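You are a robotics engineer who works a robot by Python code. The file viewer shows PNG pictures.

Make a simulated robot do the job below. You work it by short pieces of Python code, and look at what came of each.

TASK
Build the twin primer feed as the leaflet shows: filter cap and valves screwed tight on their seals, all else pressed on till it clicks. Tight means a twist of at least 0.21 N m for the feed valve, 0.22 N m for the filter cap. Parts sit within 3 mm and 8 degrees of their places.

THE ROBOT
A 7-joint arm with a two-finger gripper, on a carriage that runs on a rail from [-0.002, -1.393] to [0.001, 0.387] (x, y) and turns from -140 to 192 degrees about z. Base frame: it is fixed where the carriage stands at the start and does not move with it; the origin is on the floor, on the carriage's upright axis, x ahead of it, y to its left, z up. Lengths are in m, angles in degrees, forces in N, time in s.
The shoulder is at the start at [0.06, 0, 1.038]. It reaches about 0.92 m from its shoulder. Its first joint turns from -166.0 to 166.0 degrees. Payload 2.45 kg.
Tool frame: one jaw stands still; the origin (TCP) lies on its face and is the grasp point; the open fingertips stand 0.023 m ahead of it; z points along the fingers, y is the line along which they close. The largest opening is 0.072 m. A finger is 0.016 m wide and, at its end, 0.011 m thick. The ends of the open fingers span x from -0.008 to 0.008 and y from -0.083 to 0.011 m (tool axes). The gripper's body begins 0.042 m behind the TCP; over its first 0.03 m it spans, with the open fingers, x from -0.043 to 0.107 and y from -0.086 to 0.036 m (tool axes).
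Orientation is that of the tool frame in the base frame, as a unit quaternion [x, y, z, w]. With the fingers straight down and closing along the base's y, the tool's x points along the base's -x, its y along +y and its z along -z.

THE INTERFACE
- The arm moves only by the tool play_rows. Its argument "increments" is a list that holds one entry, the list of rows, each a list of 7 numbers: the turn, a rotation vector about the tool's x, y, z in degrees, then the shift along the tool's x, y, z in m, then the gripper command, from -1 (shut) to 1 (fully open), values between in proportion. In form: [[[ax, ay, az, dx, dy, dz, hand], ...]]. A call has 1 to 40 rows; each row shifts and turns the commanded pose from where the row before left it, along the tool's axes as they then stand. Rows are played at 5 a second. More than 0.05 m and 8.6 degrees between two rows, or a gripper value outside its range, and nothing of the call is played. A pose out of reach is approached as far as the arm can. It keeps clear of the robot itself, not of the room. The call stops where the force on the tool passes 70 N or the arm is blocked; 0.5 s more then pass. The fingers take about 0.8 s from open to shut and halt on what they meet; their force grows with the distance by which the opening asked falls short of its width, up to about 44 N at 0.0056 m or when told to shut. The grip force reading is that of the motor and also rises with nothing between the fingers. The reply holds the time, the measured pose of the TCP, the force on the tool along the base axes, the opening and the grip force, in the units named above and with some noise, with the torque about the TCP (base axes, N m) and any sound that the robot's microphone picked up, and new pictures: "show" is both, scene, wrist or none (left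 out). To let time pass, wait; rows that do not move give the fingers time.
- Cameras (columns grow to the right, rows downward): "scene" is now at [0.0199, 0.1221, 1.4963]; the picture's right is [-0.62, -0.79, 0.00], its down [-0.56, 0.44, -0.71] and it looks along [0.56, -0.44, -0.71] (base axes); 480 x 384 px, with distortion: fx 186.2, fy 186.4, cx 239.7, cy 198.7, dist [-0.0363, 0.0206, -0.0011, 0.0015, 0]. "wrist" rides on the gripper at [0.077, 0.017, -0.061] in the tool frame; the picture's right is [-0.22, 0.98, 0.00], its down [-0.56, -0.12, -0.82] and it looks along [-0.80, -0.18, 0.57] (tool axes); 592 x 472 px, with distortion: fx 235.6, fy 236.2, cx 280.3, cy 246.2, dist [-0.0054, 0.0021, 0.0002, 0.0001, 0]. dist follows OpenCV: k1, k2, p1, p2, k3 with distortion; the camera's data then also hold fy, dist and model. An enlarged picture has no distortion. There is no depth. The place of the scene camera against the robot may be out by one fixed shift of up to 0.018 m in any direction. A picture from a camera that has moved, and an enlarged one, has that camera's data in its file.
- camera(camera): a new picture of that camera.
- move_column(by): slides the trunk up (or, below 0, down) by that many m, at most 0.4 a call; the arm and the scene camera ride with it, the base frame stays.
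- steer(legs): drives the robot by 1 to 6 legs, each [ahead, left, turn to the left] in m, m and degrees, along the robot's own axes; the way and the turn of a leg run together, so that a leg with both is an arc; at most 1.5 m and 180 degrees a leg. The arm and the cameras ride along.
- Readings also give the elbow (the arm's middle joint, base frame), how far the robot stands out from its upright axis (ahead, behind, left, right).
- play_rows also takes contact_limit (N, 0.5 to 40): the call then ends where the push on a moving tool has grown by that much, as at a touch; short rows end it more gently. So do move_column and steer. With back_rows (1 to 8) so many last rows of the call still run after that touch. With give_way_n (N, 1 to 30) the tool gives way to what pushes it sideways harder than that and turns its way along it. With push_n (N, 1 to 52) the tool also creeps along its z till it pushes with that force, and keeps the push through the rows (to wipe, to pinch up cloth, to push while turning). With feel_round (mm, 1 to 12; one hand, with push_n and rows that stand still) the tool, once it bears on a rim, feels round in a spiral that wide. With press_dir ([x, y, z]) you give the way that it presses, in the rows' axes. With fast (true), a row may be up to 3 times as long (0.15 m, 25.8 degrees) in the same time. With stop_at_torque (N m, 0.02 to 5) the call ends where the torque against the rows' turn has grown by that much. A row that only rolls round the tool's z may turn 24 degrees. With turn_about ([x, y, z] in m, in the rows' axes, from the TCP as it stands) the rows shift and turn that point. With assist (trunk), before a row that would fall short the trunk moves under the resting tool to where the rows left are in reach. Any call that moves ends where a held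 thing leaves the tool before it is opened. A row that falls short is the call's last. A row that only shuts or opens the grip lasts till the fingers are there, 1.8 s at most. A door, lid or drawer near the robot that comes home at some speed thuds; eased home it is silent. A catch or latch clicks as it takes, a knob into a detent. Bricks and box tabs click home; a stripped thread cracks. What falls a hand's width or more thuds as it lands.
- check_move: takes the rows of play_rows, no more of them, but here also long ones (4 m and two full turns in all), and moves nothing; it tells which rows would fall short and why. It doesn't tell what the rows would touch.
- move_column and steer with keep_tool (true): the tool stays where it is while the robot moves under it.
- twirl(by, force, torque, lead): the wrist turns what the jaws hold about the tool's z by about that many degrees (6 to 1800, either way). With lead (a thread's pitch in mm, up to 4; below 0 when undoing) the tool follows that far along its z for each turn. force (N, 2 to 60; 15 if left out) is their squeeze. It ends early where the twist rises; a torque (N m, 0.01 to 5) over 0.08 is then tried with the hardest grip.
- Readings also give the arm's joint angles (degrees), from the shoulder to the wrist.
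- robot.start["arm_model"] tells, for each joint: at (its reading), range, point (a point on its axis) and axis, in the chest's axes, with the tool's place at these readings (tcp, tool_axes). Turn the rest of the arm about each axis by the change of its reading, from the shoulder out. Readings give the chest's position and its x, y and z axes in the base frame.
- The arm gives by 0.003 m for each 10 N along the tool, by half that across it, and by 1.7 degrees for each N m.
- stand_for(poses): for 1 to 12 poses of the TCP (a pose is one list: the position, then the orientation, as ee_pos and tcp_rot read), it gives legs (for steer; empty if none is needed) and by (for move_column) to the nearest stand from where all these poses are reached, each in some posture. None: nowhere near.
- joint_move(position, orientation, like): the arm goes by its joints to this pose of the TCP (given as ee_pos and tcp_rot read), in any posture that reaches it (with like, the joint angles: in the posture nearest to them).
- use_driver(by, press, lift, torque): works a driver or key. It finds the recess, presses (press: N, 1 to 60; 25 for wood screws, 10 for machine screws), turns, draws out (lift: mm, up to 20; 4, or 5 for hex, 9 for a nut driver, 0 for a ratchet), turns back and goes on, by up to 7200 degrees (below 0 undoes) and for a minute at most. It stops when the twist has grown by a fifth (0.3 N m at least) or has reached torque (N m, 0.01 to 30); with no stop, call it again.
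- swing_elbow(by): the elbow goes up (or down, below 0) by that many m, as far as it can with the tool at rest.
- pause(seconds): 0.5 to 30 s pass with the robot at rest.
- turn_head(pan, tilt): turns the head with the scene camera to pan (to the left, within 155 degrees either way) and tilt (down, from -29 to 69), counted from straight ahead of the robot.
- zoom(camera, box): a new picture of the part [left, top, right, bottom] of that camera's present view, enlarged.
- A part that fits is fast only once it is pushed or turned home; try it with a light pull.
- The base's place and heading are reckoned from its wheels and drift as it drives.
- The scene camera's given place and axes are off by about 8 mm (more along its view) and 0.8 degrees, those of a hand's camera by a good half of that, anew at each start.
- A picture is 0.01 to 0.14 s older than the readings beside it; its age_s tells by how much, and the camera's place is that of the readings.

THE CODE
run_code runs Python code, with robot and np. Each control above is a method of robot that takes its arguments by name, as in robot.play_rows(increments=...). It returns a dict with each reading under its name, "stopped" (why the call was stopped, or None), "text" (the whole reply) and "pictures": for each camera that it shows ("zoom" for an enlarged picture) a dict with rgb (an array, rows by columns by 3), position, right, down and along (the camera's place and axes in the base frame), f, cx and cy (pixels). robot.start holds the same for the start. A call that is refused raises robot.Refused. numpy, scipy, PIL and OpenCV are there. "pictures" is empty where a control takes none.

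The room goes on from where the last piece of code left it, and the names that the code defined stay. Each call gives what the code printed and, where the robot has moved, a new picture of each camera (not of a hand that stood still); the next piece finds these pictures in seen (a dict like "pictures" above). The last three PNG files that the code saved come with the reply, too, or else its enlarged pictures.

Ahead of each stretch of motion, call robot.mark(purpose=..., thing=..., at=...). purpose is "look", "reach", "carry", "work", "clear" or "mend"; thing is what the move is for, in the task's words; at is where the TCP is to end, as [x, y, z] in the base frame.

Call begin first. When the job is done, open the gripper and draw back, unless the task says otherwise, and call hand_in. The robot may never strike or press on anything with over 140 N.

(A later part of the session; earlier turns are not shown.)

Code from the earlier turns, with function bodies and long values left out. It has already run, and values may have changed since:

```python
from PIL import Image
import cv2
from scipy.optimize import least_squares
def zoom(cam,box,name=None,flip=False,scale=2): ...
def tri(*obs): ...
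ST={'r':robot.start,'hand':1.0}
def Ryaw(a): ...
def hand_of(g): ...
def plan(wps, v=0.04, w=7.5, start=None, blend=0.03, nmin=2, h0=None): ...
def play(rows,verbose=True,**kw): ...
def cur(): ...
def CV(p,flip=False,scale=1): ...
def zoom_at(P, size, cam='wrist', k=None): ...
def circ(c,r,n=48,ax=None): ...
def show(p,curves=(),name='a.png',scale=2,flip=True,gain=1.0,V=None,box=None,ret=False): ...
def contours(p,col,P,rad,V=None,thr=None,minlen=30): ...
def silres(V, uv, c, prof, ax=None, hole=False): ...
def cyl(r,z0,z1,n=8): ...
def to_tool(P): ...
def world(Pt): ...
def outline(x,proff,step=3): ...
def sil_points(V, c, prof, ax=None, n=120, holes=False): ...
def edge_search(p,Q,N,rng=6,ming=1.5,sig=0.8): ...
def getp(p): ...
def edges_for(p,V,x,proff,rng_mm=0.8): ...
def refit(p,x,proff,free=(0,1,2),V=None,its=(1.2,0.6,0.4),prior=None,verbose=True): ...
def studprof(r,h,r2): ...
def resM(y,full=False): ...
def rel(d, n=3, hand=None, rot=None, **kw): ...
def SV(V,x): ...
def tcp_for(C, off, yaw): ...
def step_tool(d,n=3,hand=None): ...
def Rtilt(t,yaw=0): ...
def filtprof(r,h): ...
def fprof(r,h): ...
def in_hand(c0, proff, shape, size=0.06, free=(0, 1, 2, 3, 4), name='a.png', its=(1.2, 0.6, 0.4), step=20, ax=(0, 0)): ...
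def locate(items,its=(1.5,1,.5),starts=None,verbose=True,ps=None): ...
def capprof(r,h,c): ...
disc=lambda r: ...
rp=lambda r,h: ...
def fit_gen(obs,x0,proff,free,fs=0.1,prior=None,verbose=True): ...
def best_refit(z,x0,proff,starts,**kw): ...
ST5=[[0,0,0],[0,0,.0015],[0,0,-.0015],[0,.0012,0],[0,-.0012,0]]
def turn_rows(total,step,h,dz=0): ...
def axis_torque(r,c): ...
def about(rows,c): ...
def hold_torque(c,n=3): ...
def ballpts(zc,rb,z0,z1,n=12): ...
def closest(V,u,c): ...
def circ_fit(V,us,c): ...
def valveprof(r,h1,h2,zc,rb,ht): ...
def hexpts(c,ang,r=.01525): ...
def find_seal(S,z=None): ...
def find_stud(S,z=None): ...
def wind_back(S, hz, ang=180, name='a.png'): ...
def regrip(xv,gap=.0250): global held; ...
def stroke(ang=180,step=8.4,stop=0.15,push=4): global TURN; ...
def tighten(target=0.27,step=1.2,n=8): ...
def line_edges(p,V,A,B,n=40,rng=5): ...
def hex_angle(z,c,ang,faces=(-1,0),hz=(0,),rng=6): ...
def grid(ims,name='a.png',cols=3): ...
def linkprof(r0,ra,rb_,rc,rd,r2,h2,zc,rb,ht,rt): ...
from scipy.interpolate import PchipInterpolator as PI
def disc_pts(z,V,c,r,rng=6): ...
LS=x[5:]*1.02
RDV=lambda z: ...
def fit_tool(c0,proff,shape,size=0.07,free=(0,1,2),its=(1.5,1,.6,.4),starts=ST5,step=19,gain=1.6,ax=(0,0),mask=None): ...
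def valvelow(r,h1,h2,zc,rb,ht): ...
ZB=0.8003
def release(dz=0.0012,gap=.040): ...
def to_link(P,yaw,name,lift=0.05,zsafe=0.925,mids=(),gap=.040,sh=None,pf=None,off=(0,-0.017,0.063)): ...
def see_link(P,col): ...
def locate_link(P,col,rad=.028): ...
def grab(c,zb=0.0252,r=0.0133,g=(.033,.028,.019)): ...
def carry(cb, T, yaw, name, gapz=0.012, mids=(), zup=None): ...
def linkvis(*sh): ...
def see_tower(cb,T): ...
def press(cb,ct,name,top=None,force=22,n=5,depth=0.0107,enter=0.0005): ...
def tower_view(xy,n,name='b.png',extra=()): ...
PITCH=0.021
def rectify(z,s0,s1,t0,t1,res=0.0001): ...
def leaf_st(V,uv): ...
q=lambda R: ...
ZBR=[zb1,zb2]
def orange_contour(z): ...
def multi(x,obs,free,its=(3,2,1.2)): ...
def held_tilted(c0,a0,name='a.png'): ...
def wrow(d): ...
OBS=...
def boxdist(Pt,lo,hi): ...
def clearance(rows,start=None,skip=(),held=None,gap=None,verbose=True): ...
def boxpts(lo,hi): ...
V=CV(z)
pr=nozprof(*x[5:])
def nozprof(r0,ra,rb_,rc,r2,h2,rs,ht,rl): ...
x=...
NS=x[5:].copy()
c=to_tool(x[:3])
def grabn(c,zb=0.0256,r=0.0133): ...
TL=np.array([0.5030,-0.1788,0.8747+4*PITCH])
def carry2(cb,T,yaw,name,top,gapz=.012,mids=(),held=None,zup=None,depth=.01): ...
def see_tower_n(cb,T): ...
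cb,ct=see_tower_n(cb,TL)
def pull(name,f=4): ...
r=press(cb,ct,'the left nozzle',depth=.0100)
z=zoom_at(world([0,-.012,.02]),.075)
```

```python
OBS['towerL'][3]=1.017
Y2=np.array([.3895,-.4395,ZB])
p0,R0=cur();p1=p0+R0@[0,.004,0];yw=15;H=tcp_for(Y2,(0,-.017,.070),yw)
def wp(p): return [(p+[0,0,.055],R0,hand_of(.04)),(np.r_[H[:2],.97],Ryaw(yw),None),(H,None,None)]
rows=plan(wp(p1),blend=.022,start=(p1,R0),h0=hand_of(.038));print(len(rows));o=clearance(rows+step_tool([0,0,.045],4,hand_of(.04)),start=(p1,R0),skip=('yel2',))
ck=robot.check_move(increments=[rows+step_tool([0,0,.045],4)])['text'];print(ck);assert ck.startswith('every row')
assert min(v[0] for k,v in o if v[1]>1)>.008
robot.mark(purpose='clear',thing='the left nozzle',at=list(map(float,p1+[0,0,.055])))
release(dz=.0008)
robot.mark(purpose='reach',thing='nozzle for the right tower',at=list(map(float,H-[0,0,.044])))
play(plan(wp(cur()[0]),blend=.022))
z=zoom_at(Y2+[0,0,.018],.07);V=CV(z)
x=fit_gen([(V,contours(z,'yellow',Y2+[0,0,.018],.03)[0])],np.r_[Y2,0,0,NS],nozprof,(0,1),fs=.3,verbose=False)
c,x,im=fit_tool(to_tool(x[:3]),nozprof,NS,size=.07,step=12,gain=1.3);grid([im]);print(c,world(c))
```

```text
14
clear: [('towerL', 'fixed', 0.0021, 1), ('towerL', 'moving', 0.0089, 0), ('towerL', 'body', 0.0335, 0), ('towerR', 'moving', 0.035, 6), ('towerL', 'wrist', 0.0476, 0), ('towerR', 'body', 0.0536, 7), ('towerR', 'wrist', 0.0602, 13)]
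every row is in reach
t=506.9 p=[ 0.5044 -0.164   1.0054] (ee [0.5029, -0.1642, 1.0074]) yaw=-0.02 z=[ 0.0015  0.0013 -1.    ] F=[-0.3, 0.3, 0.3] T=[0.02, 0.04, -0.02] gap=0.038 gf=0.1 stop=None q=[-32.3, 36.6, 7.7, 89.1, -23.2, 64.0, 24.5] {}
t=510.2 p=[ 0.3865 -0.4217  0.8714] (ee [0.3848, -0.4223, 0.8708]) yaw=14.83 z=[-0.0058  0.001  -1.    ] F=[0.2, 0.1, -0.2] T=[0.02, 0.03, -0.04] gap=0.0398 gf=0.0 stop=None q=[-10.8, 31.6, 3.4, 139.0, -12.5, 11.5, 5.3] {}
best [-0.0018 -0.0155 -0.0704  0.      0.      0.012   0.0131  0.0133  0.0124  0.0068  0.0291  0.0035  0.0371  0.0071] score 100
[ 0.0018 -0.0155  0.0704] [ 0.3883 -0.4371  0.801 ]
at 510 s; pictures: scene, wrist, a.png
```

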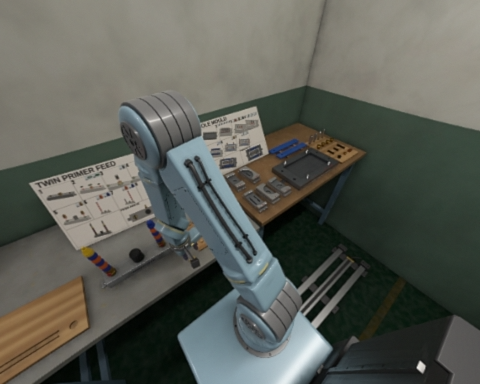

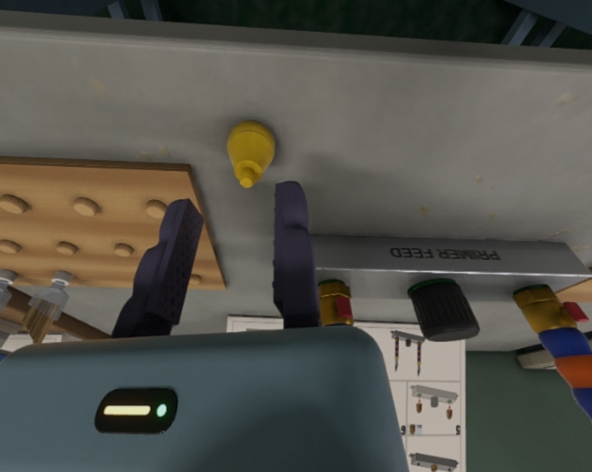

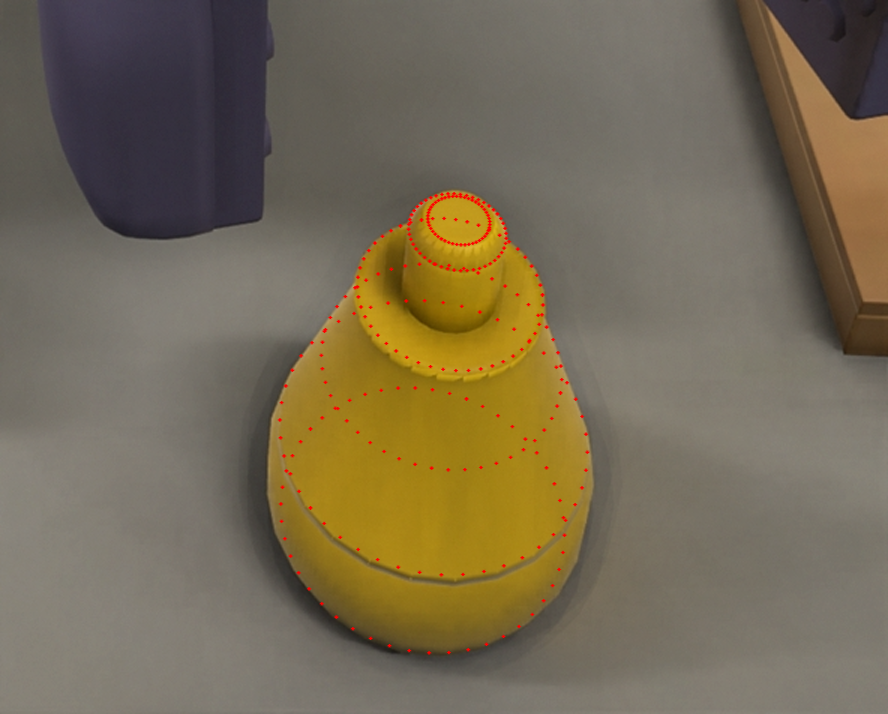

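```python
zc=zoom('wrist',[150,130,249,209],name='a.png',flip=False)
V=CV(zc,False,2)
Vw=CV(ST['cam'])
for uv in [(189.5,165),(226,287),(0,157)]:
    d=Vw.ray(*uv);P=Vw.o+d*(0.8055-Vw.o[2])/d[2];print(P,to_tool(P))
ZBR.append(zoom('wrist',[0,260,99,339],name='b.png',flip=True))
```

```text
[ 0.4035 -0.4761  0.8055] [-0.0028 -0.057   0.0658]
[ 0.5775 -0.4781  0.8055] [-0.1705 -0.1036  0.0648]
[ 0.4032 -0.5885  0.8055] [ 0.0263 -0.1657  0.0657]
at 510 s; pictures: a.png, b.png
```

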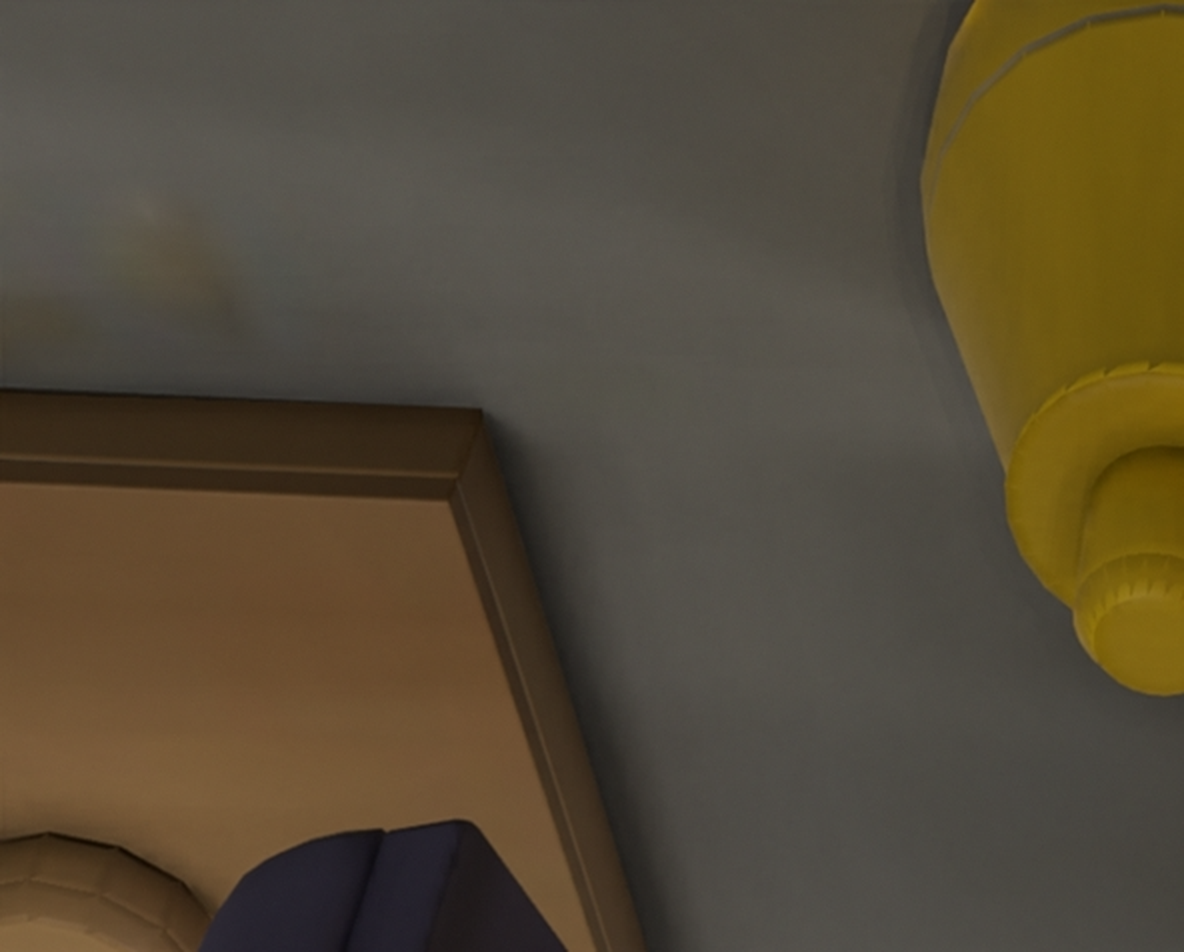

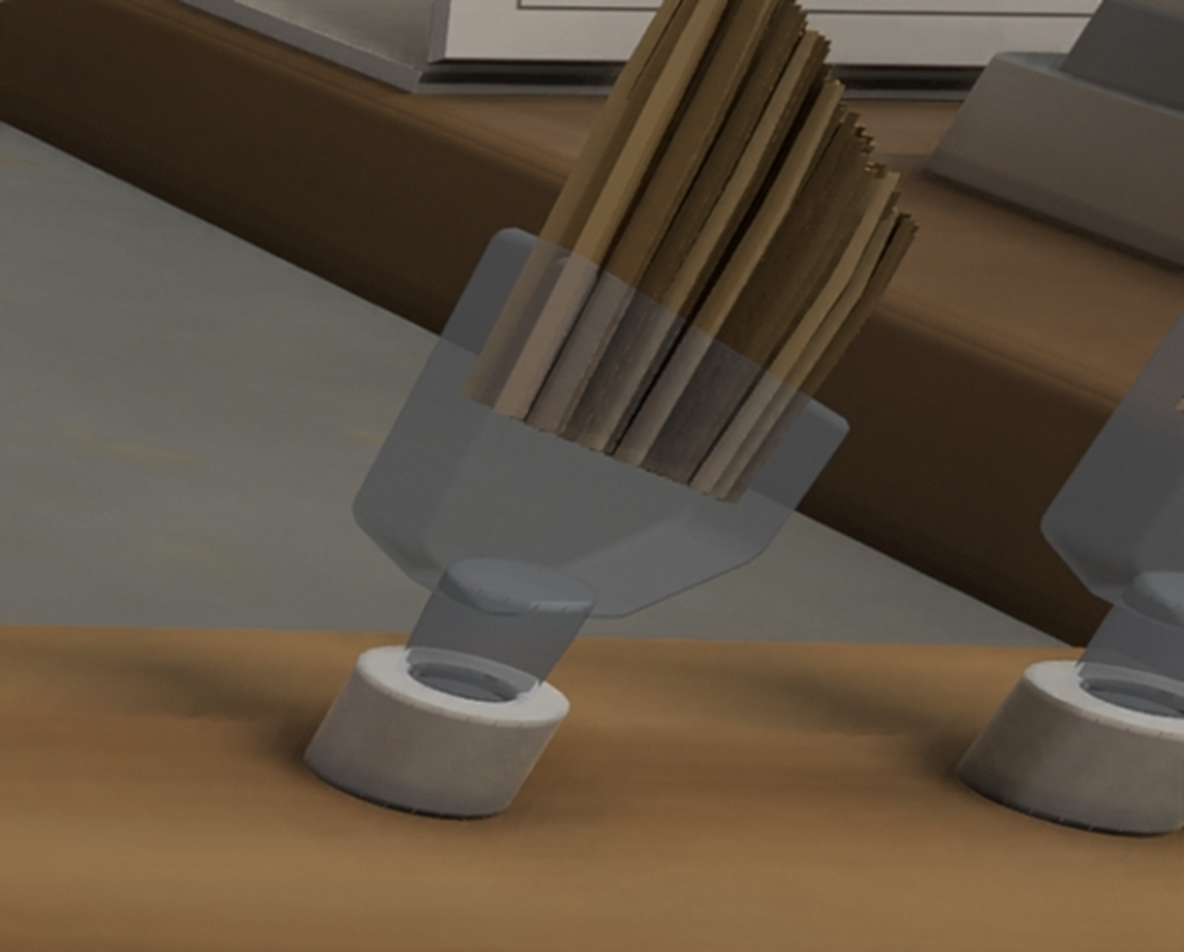

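```python
ST['hand']=hand_of(.036)
rows=step_tool([c[0],c[1]+.0133+0.003,c[2]-.0258],6)
rows+=[[0,0,0,0,-0.0015,0,hand_of(.032)],[0,0,0,0,-0.0015,0,hand_of(.028)],[0,0,0,0,0,0,hand_of(.019)],[0,0,0,0,0,0,hand_of(.019)]]
play(rows)
cb,x,im=fit_tool([0,-.0122,.026],nozprof,NS,size=.065,starts=ST5[:3],step=12); print('in hand',cb);grid([im],'b.png');del OBS['yel2']
TR=np.array([0.5028,-0.3687,0.8745+4*PITCH])
carry2(cb,TR,15,'nozzle onto the right tower',LS[9])
cb,ct=see_tower_n(cb,TR)
```

```text
t=513.0 p=[ 0.3821 -0.425   0.8278] (ee [0.3824, -0.4252, 0.8261]) yaw=15.00 z=[ 0.0022  0.0019 -1.    ] F=[-0.4, 0.3, 1.1] T=[0.01, -0.06, -0.01] gap=0.0253 gf=42.9 stop=None q=[-12.9, 39.1, 0.5, 139.4, -10.7, 1.6, 8.1] {'mean force': [-0.39, 0.22, 0.08]}
best [-0.0002 -0.0125 -0.0255  0.      0.      0.012   0.0131  0.0133  0.0124  0.0068  0.0291  0.0035  0.0371  0.0071] score 64
in hand [ 0.0002 -0.0125  0.0255]
clear: [('towerR', 'held', 0.0072, 11), ('towerR', 'fixed', 0.0129, 11), ('towerR', 'moving', 0.013, 11), ('towerR', 'wrist', 0.064, 0), ('towerR', 'body', 0.0738, 0), ('cap', 'body', 0.1167, 0), ('cap', 'fixed', 0.1285, 11)]
t=515.8 p=[ 0.5023 -0.3563  1.0249] (ee [0.501, -0.3558, 1.0248]) yaw=14.97 z=[-0.0008 -0.0008 -1.    ] F=[0.7, -0.6, 0.6] T=[-0.02, -0.03, 0.01] gap=0.0253 gf=43.1 stop=None q=[-10.1, 24.3, 10.6, 108.2, -20.7, 56.1, -6.3] {}
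best [-0.0003 -0.0126 -0.0257  0.0161 -0.0004  0.012   0.0131  0.0133  0.0124  0.0068  0.0291  0.0035  0.0371  0.0071] score 68
best [ 0.0002 -0.0139 -0.0658  0.      0.      0.0122  0.0131  0.0133  0.0128  0.0113  0.0115  0.0203  0.0243  0.0094  0.031   0.0061] score 72
held [ 0.0003 -0.0126  0.0257] tilt [ 0.9 -0. ] tower [-0.0002 -0.0139  0.0658] world [ 0.5061 -0.3698  0.9591] by ee z 0.9589603691958885
at 516 s; pictures: scene, wrist, b.png, a.png
```

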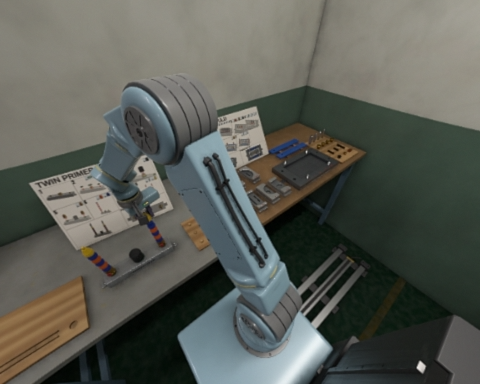

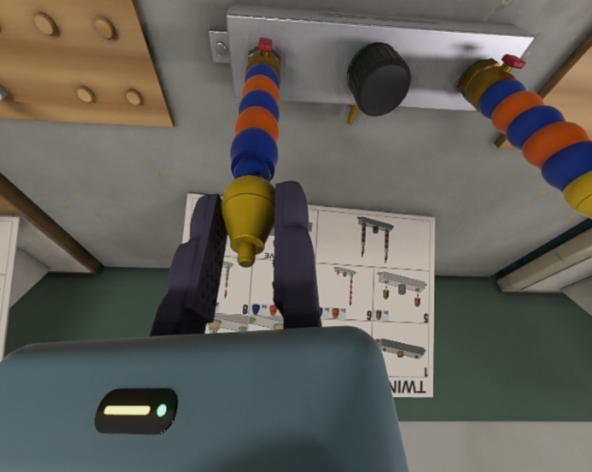

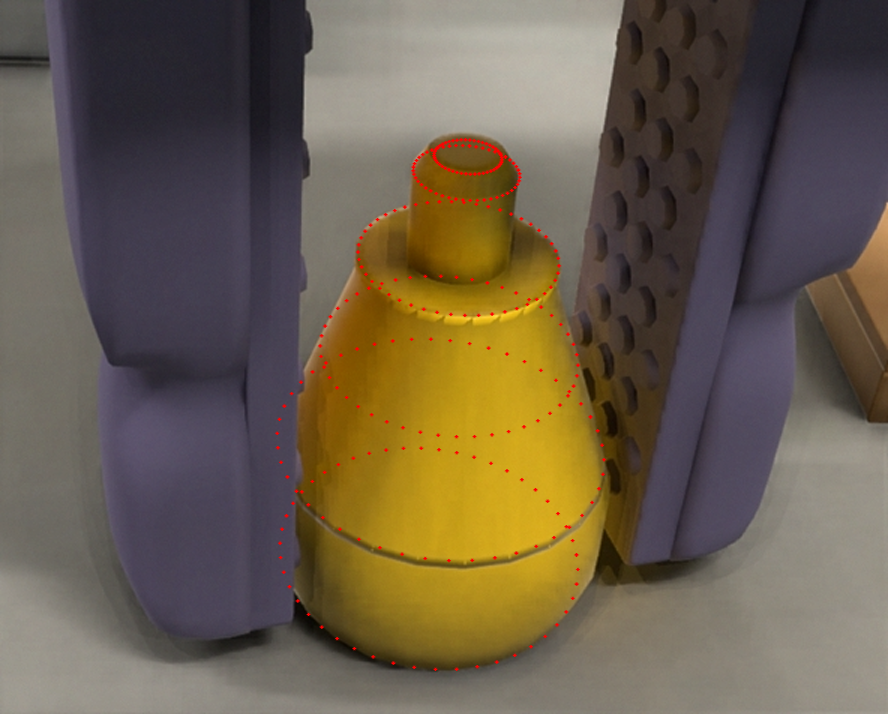

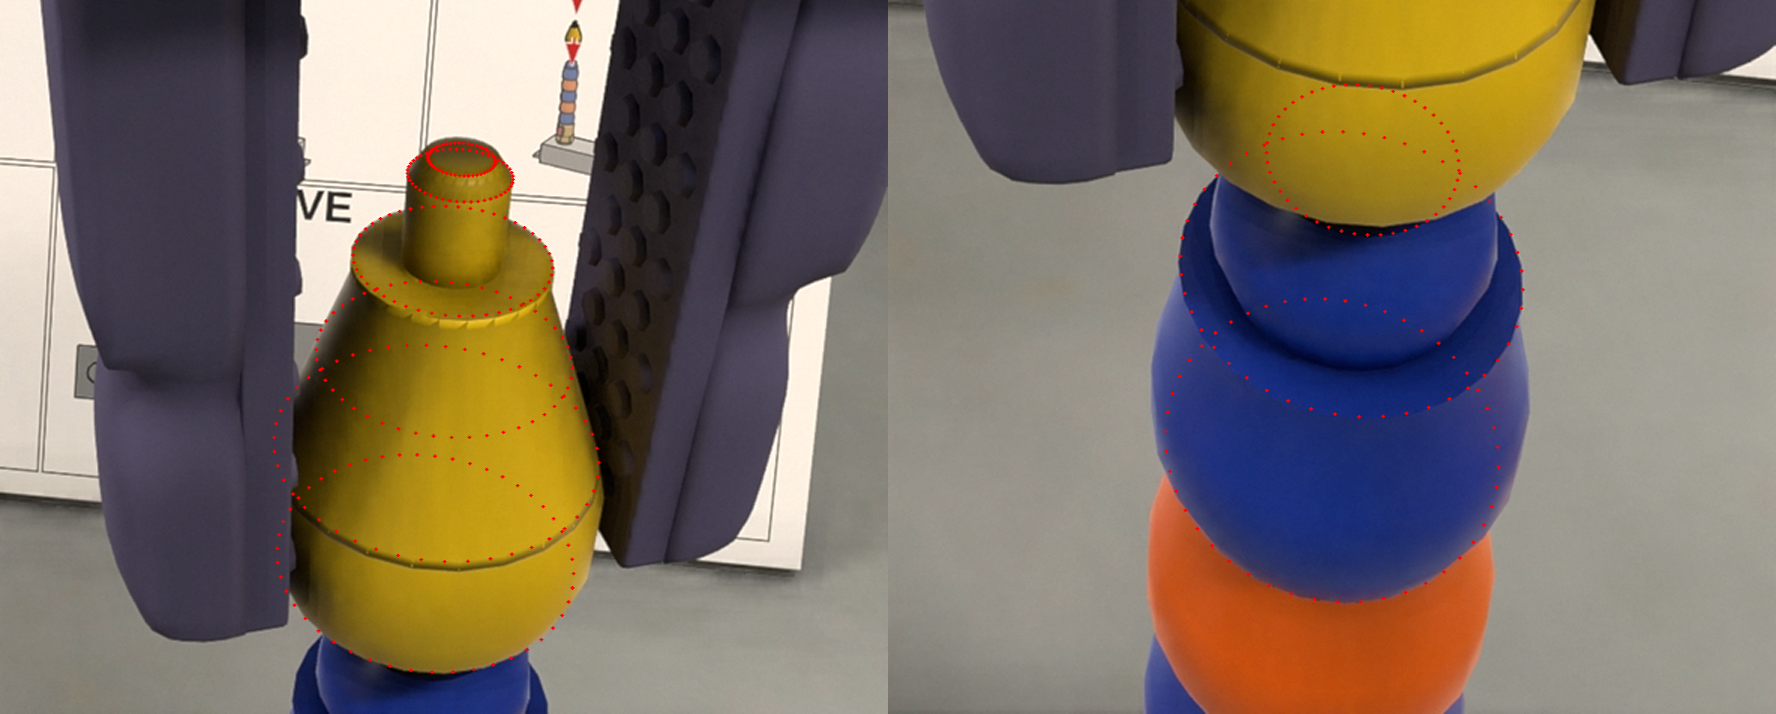

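```python
r=press(cb,ct,'the right nozzle',depth=.0100)
if r.get('heard'): pull('the right nozzle',f=4)
z=zoom_at(world([0,-.012,.02]),.075);Image.fromarray(z['rgb'][::-1,::-1]).resize((888,708)).save('a.png')
OBS['towerR'][3]=1.017
grid([cv2.resize((zz['rgb'][::-1,::-1]*1.3).clip(0,255).astype(np.uint8),(592,476)) for zz in ZBR],'b.png',3)
```

```text
t=516.7 p=[ 0.502  -0.358   1.0163] (ee [0.5018, -0.3571, 1.0162]) yaw=15.06 z=[-0.0026 -0.0028 -1.    ] F=[0.0, -1.4, 1.1] T=[0.0, 0.02, -0.03] gap=0.0253 gf=43.7 stop=None q=[-10.1, 25.1, 10.4, 108.9, -20.5, 54.5, -5.7] {}
t=518.0 p=[ 0.5026 -0.3562  1.006 ] (ee [0.5013, -0.3568, 1.006]) yaw=14.87 z=[ 0.002  -0.0039 -1.    ] F=[0.2, 0.8, 12.4] T=[-0.15, -0.01, -0.05] gap=0.0253 gf=43.7 stop=None q=[-10.5, 25.9, 10.1, 109.5, -20.4, 52.5, -4.6] {'mean force': [-0.18, -0.32, 13.91], 'heard': 'snap'}
sunk 0.018799999999999928 expected 0.019152789520118736 heard snap
t=519.1 p=[ 0.5026 -0.3573  1.0063] (ee [0.5015, -0.3571, 1.0061]) yaw=15.03 z=[-0.0004 -0.0002 -1.    ] F=[-0.1, 0.0, -3.7] T=[-0.01, -0.05, 0.0] gap=0.0253 gf=43.3 stop=None q=[-10.3, 25.9, 10.2, 109.5, -20.2, 52.7, -5.0] {'mean force': [0.08, 0.04, -2.53]}
pull [0.08, 0.04, -2.53] rise 9.999999999998899e-05 heard None
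at 519 s; pictures: scene, wrist, a.png, b.png
```

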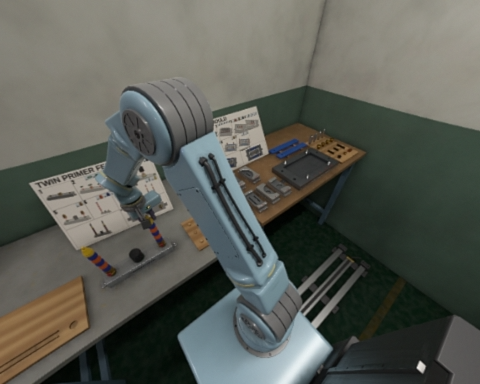

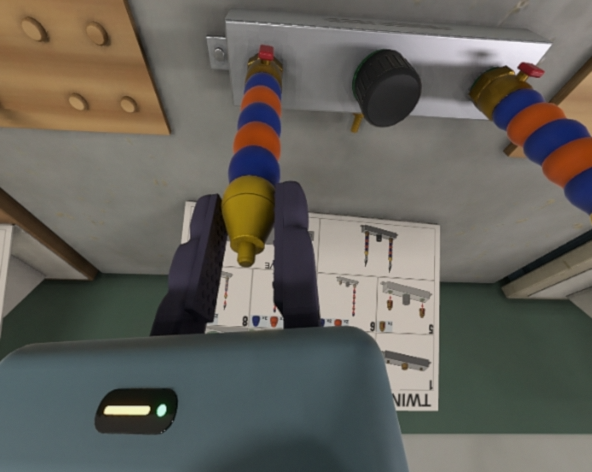

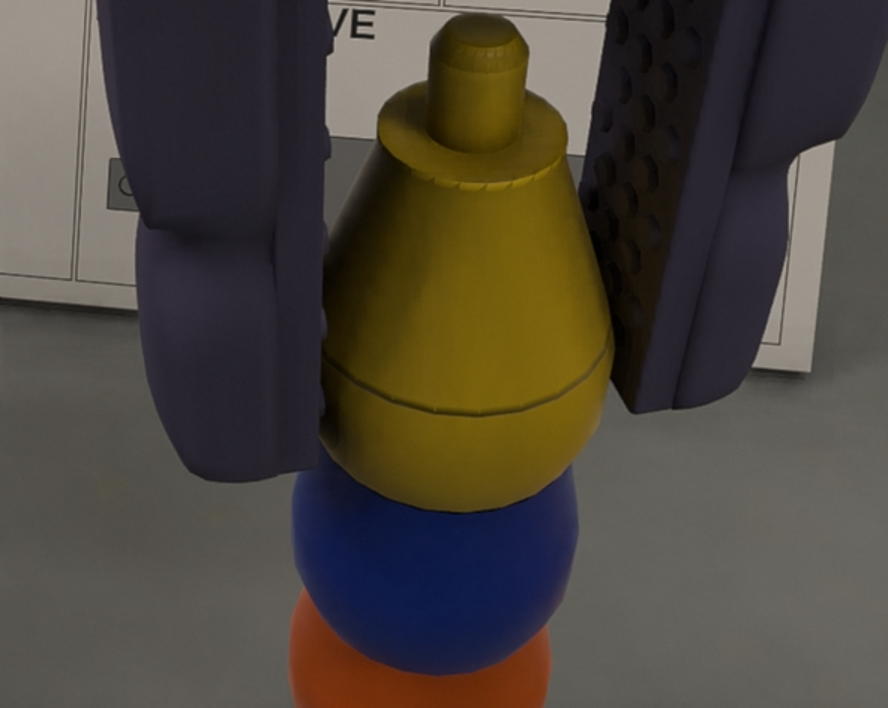

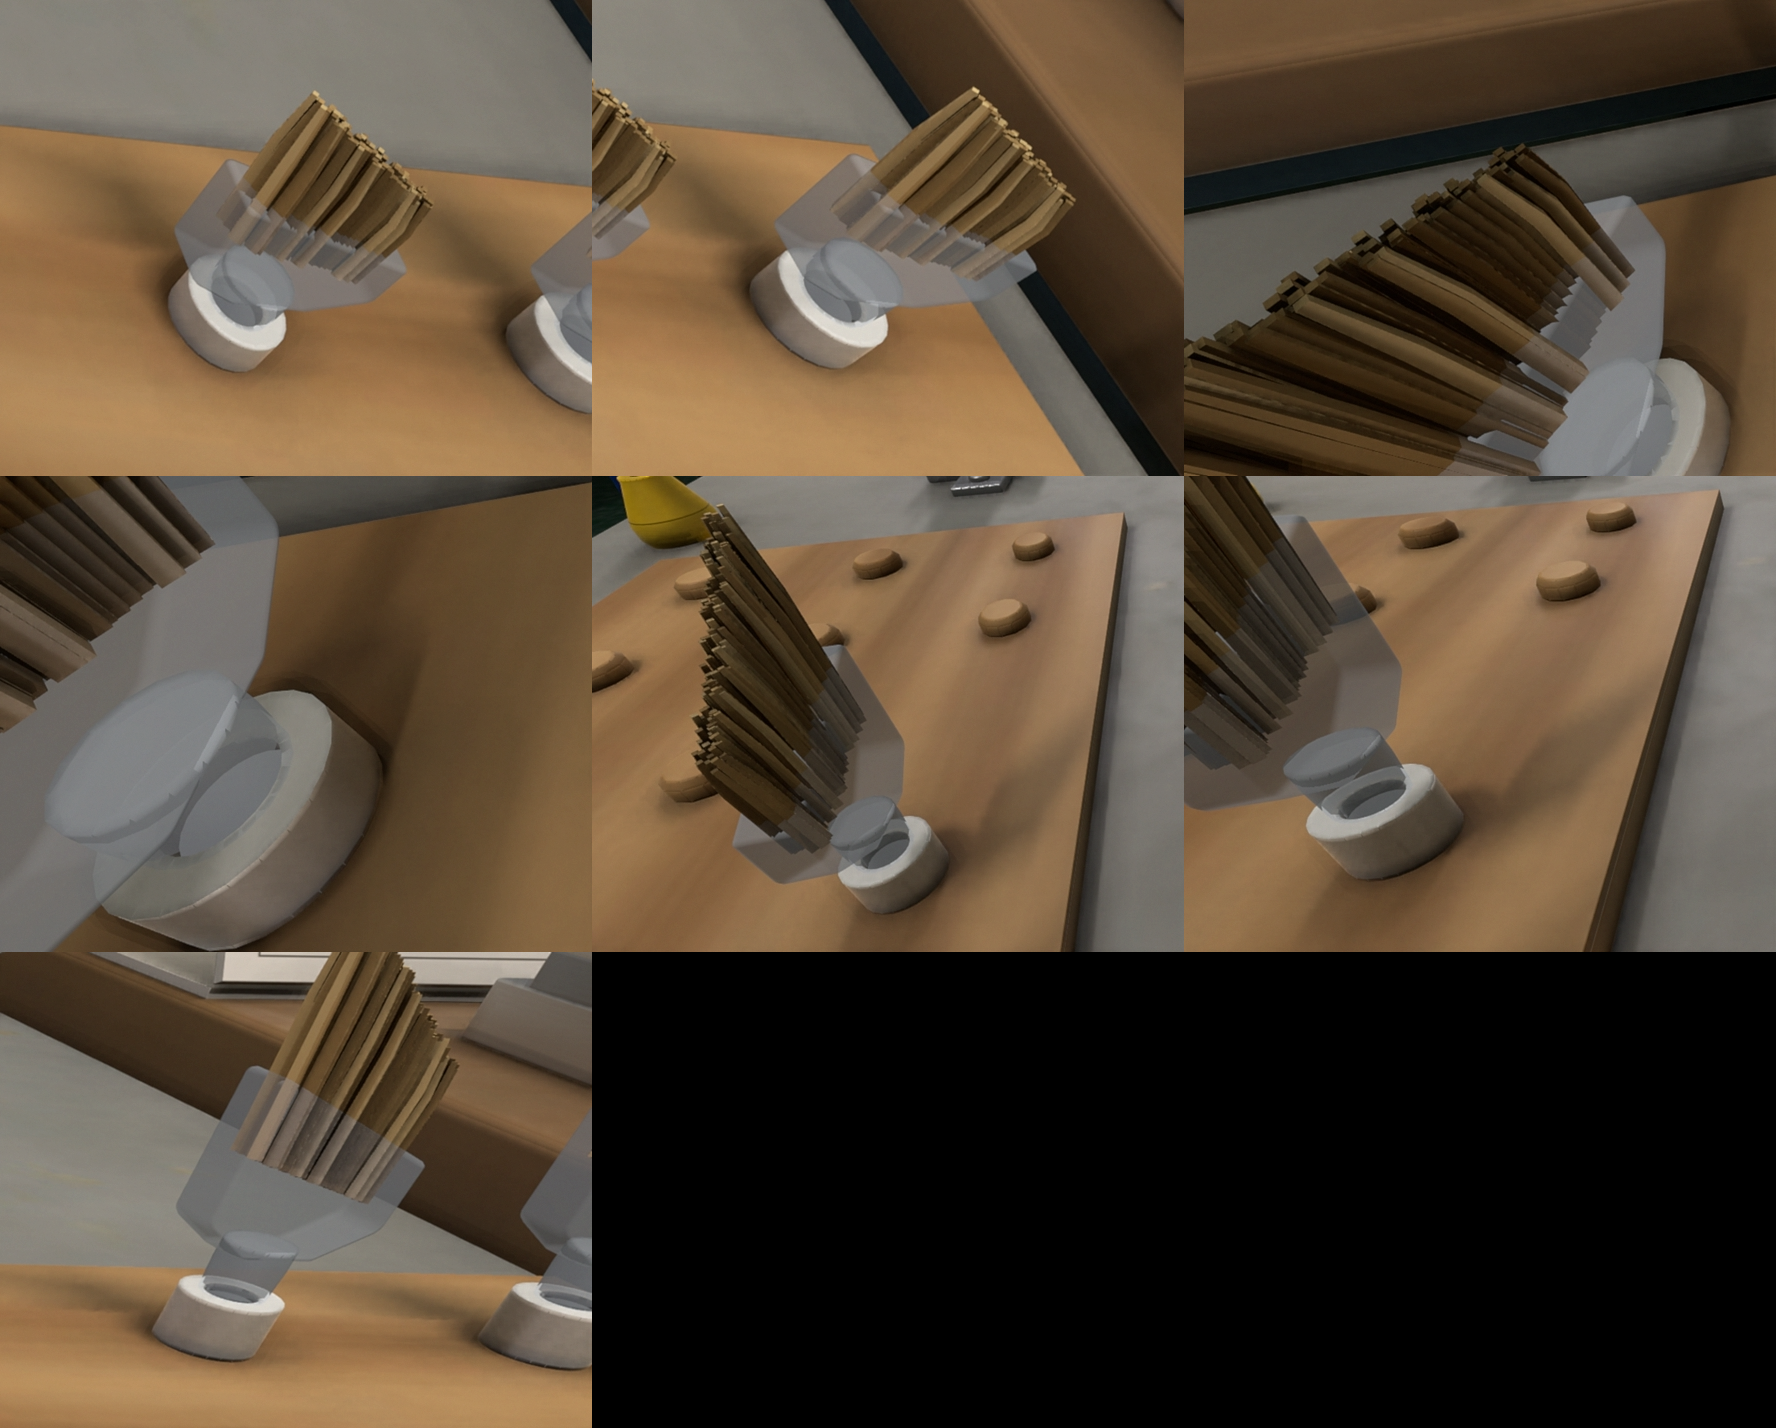

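```python
def colprof(r,h): return np.r_[[[r-.0003,0]],cyl(r,.0003,h-.0004,12),[[r-.0004,h]]]
def FZ(z,u_,v_,k=2): # pixel in a flipped picture enlarged k times
    Hh,Ww=z['rgb'].shape[:2]; return (CV(z),Ww-1-((u_+.5)/k-.5),Hh-1-((v_+.5)/k-.5))
# collar top centres
P1,e1=tri(FZ(ZBR[6],463,686),FZ(ZBR[4],588,745),FZ(ZBR[0],358,455,1.5));print(P1,e1)
print('high tip',tri(FZ(ZBR[4],256,60),FZ(ZBR[0],473,140,1.5)))
print('low tip',tri(FZ(ZBR[6],908,220),FZ(ZBR[0],642,302,1.5),FZ(ZBR[4],212,565)))
obs=[(ZBR[6],),(ZBR[4],),(ZBR[5],),(ZBR[0],)]
xs=[]
for (z,) in obs:
    x=best_refit(z,np.r_[P1[:2],.8062,0,0,.0075,.009],colprof,[[0,0,0],[.001,0,0],[-.001,0,0],[0,.001,0],[0,-.001,0]],free=(0,1,5,6),its=(1.2,.8,.5));xs.append(x)
grid([show(z,outline(x,colprof,13),ret=True,scale=1.4,gain=1.3) for (z,),x in zip(obs,xs)],'a.png',2)
```

```text
[ 0.548  -0.6489  0.8182] [0.001  0.0009 0.0017]
high tip (array([ 0.5492, -0.6359,  0.8848]), array([0.0007, 0.0007]))
low tip (array([ 0.5476, -0.6615,  0.8599]), array([0.001 , 0.0013, 0.0005]))
best [ 0.5514 -0.6509  0.8062  0.      0.      0.0076  0.0076] score 85
best [ 0.5472 -0.6469  0.8062  0.      0.      0.0076  0.0071] score 72
best [ 0.5472 -0.6486  0.8062  0.      0.      0.0075  0.0082] score 76
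best [ 0.5488 -0.6518  0.8062  0.      0.      0.0076  0.0049] score 62
at 519 s; pictures: a.png
```

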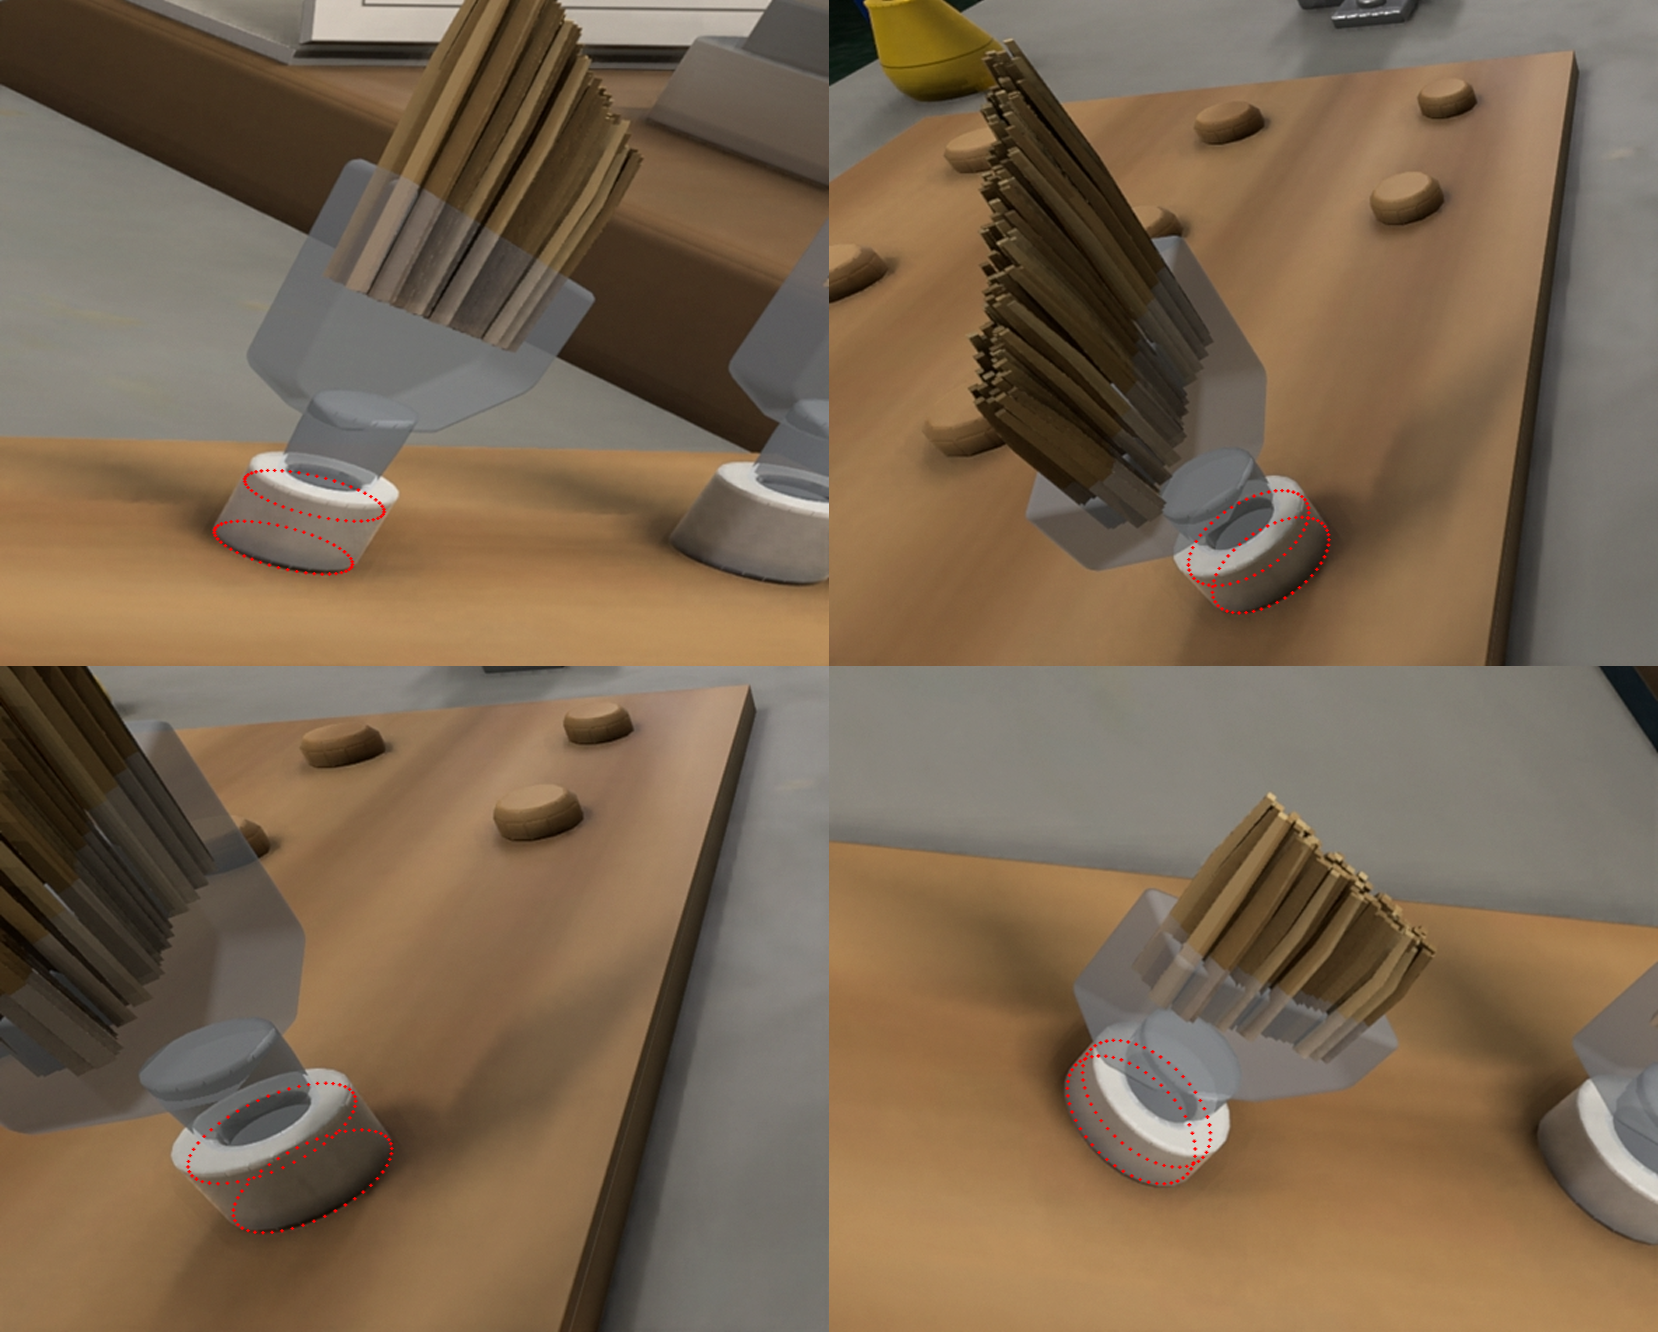

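```python
xs=[]
for z in (ZBR[6],ZBR[4],ZBR[5],ZBR[0]):
    x=best_refit(z,np.r_[P1[:2],.807,0,0,.0075,.0107],colprof,[[0,0,0],[.001,0,0],[-.001,0,0],[0,.001,0],[0,-.001,0],[.002,-.002,0]],free=(0,1,5,6),its=(1,.6,.4));xs.append(x)
def onx(z,u_,v_,X,k=2):
    V,a,b=FZ(z,u_,v_,k);d=V.ray(a,b);return V.o+d*(X-V.o[0])/d[0]
c6=xs[0][:3]
for nm,uv,dx in [('high corner back',(510,228),.004),('high low corner back',(353,512),.004),('high low corner front',(425,560),-.004),('low corner front',(849,427),-.004),('low low corner front',(760,555),-.004),('bottom front',(625,616),-.004),('neck top',(517,585),0),('low tip',(908,220),0),('bristle root',(600,450),-.003)]:
    print(nm,(onx(ZBR[6],*uv,c6[0]+dx)-c6).round(4))
x2=best_refit(ZBR[1],np.r_[.548,-.709,.807,0,0,.0075,.0107],colprof,[[0,0,0],[.001,0,0],[-.001,0,0],[0,.001,0],[0,-.001,0],[0,.002,0],[0,-.002,0]],free=(0,1),its=(1.5,1,.6,.4))
x2b=best_refit(ZBR[3],np.r_[.548,-.707,.807,0,0,.0075,.0107],colprof,[[0,0,0],[.001,0,0],[-.001,0,0],[0,.001,0],[0,-.001,0],[0,.002,0],[0,-.002,0]],free=(0,1),its=(1.5,1,.6,.4))
grid([show(z,outline(x,colprof,13),ret=True,scale=1,gain=1.3) for z,x in zip((ZBR[6],ZBR[4],ZBR[5],ZBR[0],ZBR[1],ZBR[3]),xs+[x2,x2b])],'a.png',3)
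```

```text
best [ 0.5499 -0.6495  0.807   0.      0.      0.0076  0.0103] score 105
best [ 0.5477 -0.6475  0.807   0.      0.      0.0075  0.0105] score 84
best [ 0.5479 -0.6494  0.807   0.      0.      0.0074  0.0103] score 104
best [ 0.5484 -0.6513  0.807   0.      0.      0.0075  0.0099] score 84
high corner back [0.004  0.014  0.0495]
high low corner back [0.004  0.014  0.0244]
high low corner front [-0.004   0.0128  0.0234]
low corner front [-0.004  -0.0149  0.0359]
low low corner front [-0.004  -0.0144  0.0245]
bottom front [-0.004  -0.0065  0.0186]
neck top [0.     0.0003 0.0195]
low tip [ 0.     -0.0132  0.0519]
bristle root [-0.003   0.0029  0.0331]
best [ 0.5478 -0.7091  0.807   0.      0.      0.0075  0.0107] score 91
best [ 0.5476 -0.7082  0.807   0.      0.      0.0075  0.0107] score 51
at 519 s; pictures: a.png
```

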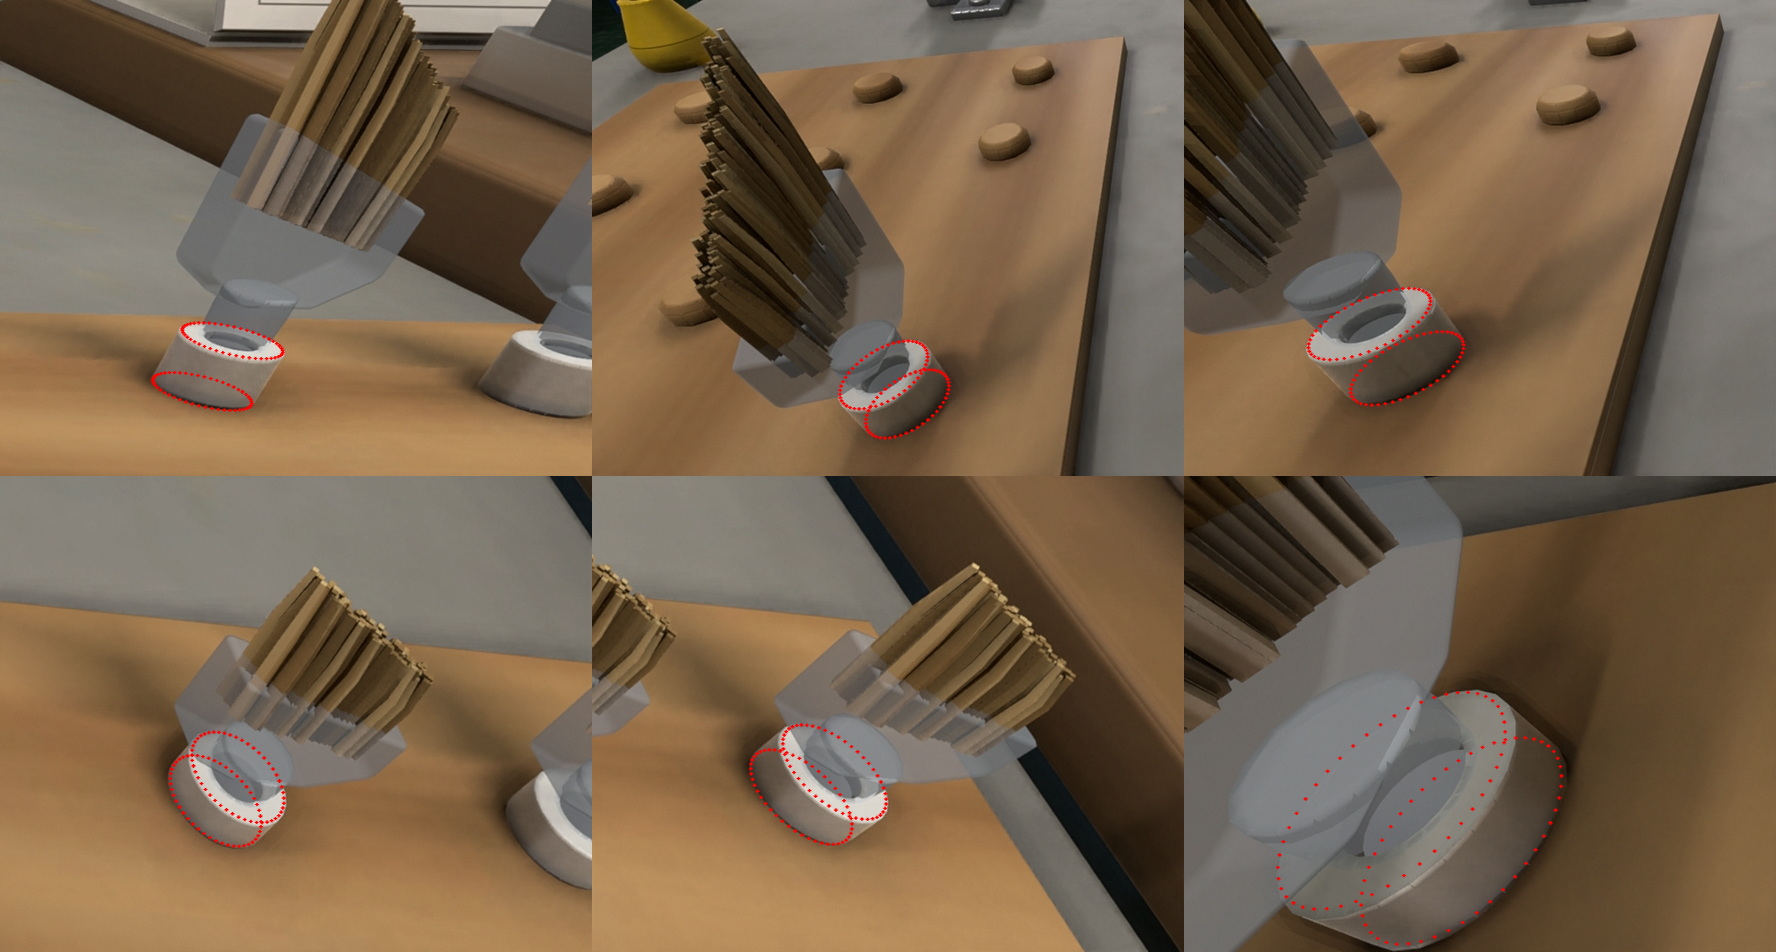

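```python
CSH=np.array([.0075,.0103])
BR1=np.array([.5482,-.6495,.807]);BR2=np.array([.5477,-.7082,.807])
OBS['brush1']=[*BR1[:2],.015,.886];OBS['brush2']=[*BR2[:2],.015,.886]
p0,R0=cur();p1=p0+R0@[0,.004,0];yw=89;H=tcp_for(BR2,(0,-.010,.108),yw)
def wp(p): return [(p+[0,0,.055],R0,hand_of(.038)),(np.r_[H[:2],.975],Ryaw(yw),hand_of(.022)),(H,None,None)]
rows=plan(wp(p1),blend=.022,start=(p1,R0),h0=hand_of(.038));print(len(rows));o=clearance(rows+step_tool([0,0,.062],4,hand_of(.022)),start=(p1,R0),skip=('brush2',))
ck=robot.check_move(increments=[rows+step_tool([0,0,.062],4)])['text'];print(ck);assert ck.startswith('every row')
robot.mark(purpose='clear',thing='the right nozzle',at=list(map(float,p1+[0,0,.055])))
release(dz=.0008)
robot.mark(purpose='reach',thing='brush tip for the left tower',at=list(map(float,H-[0,0,.062])))
play(plan(wp(cur()[0]),blend=.022))
c,x,im=fit_tool(to_tool(BR2),colprof,CSH,size=.07,step=13,gain=1.3,starts=ST5+[[.0015,0,0],[-.0015,0,0]]);print(c,world(c))
z=zoom_at(BR2+[0,0,.045],.09)
def brushwire(c,yaw,t=.004):
    e=np.array([np.cos(np.radians(yaw)),np.sin(np.radians(yaw)),0]);n=np.array([-e[1],e[0],0]);P=[]
    poly=[(-.0065,.0186),(.0065,.0186),(.014,.024),(.014,.0495),(-.014,.036),(-.014,.024),(-.0065,.0186)]
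    for sg in (-1,1):
        for a,b in zip(poly[:-1],poly[1:]):
            for f_ in np.linspace(0,1,7): P.append(c+e*(a[0]+(b[0]-a[0])*f_)+[0,0,a[1]+(b[1]-a[1])*f_]+n*sg*t)
    tips=[c+e*(.013-.026*f_)+[0,0,.078-.026*f_] for f_ in np.linspace(0,1,14)]
    return [np.array(P),np.array(tips),np.vstack([circ(c,.0075),circ(c+[0,0,.0103],.0075)])]
grid([im,show(z,brushwire(world(c),90),ret=True,scale=1.5,gain=1.3)],cols=2)
```

```text
15
clear: [('towerR', 'fixed', 0.0015, 1), ('brush1', 'body', 0.0089, 18), ('towerR', 'moving', 0.0093, 0), ('towerR', 'body', 0.0346, 0), ('brush1', 'wrist', 0.0346, 18), ('brush1', 'fixed', 0.0366, 18), ('brush1', 'moving', 0.0372, 16)]
every row is in reach
t=520.1 p=[ 0.5007 -0.3525  1.0063] (ee [0.5009, -0.3524, 1.007]) yaw=15.02 z=[-0.0013  0.0011 -1.    ] F=[0.0, -0.3, 0.4] T=[0.01, -0.04, 0.01] gap=0.0383 gf=0.0 stop=None q=[-10.8, 25.8, 10.3, 109.4, -20.3, 52.9, -4.5] {}
t=523.7 p=[ 0.5392 -0.708   0.9157] (ee [0.5382, -0.7081, 0.9143]) yaw=89.08 z=[-0.002  -0.0033 -1.    ] F=[-0.6, -0.5, 0.4] T=[0.0, 0.01, 0.0] gap=0.0221 gf=0.0 stop=None q=[36.1, 41.5, 18.6, 101.3, -31.5, 47.0, -108.6] {}
best [ 0.0028 -0.0088 -0.1086  0.      0.      0.0075  0.0103] score 73
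[-0.0028 -0.0088  0.1086] [ 0.5478 -0.7057  0.8071]
at 524 s; pictures: scene, wrist, a.png
```

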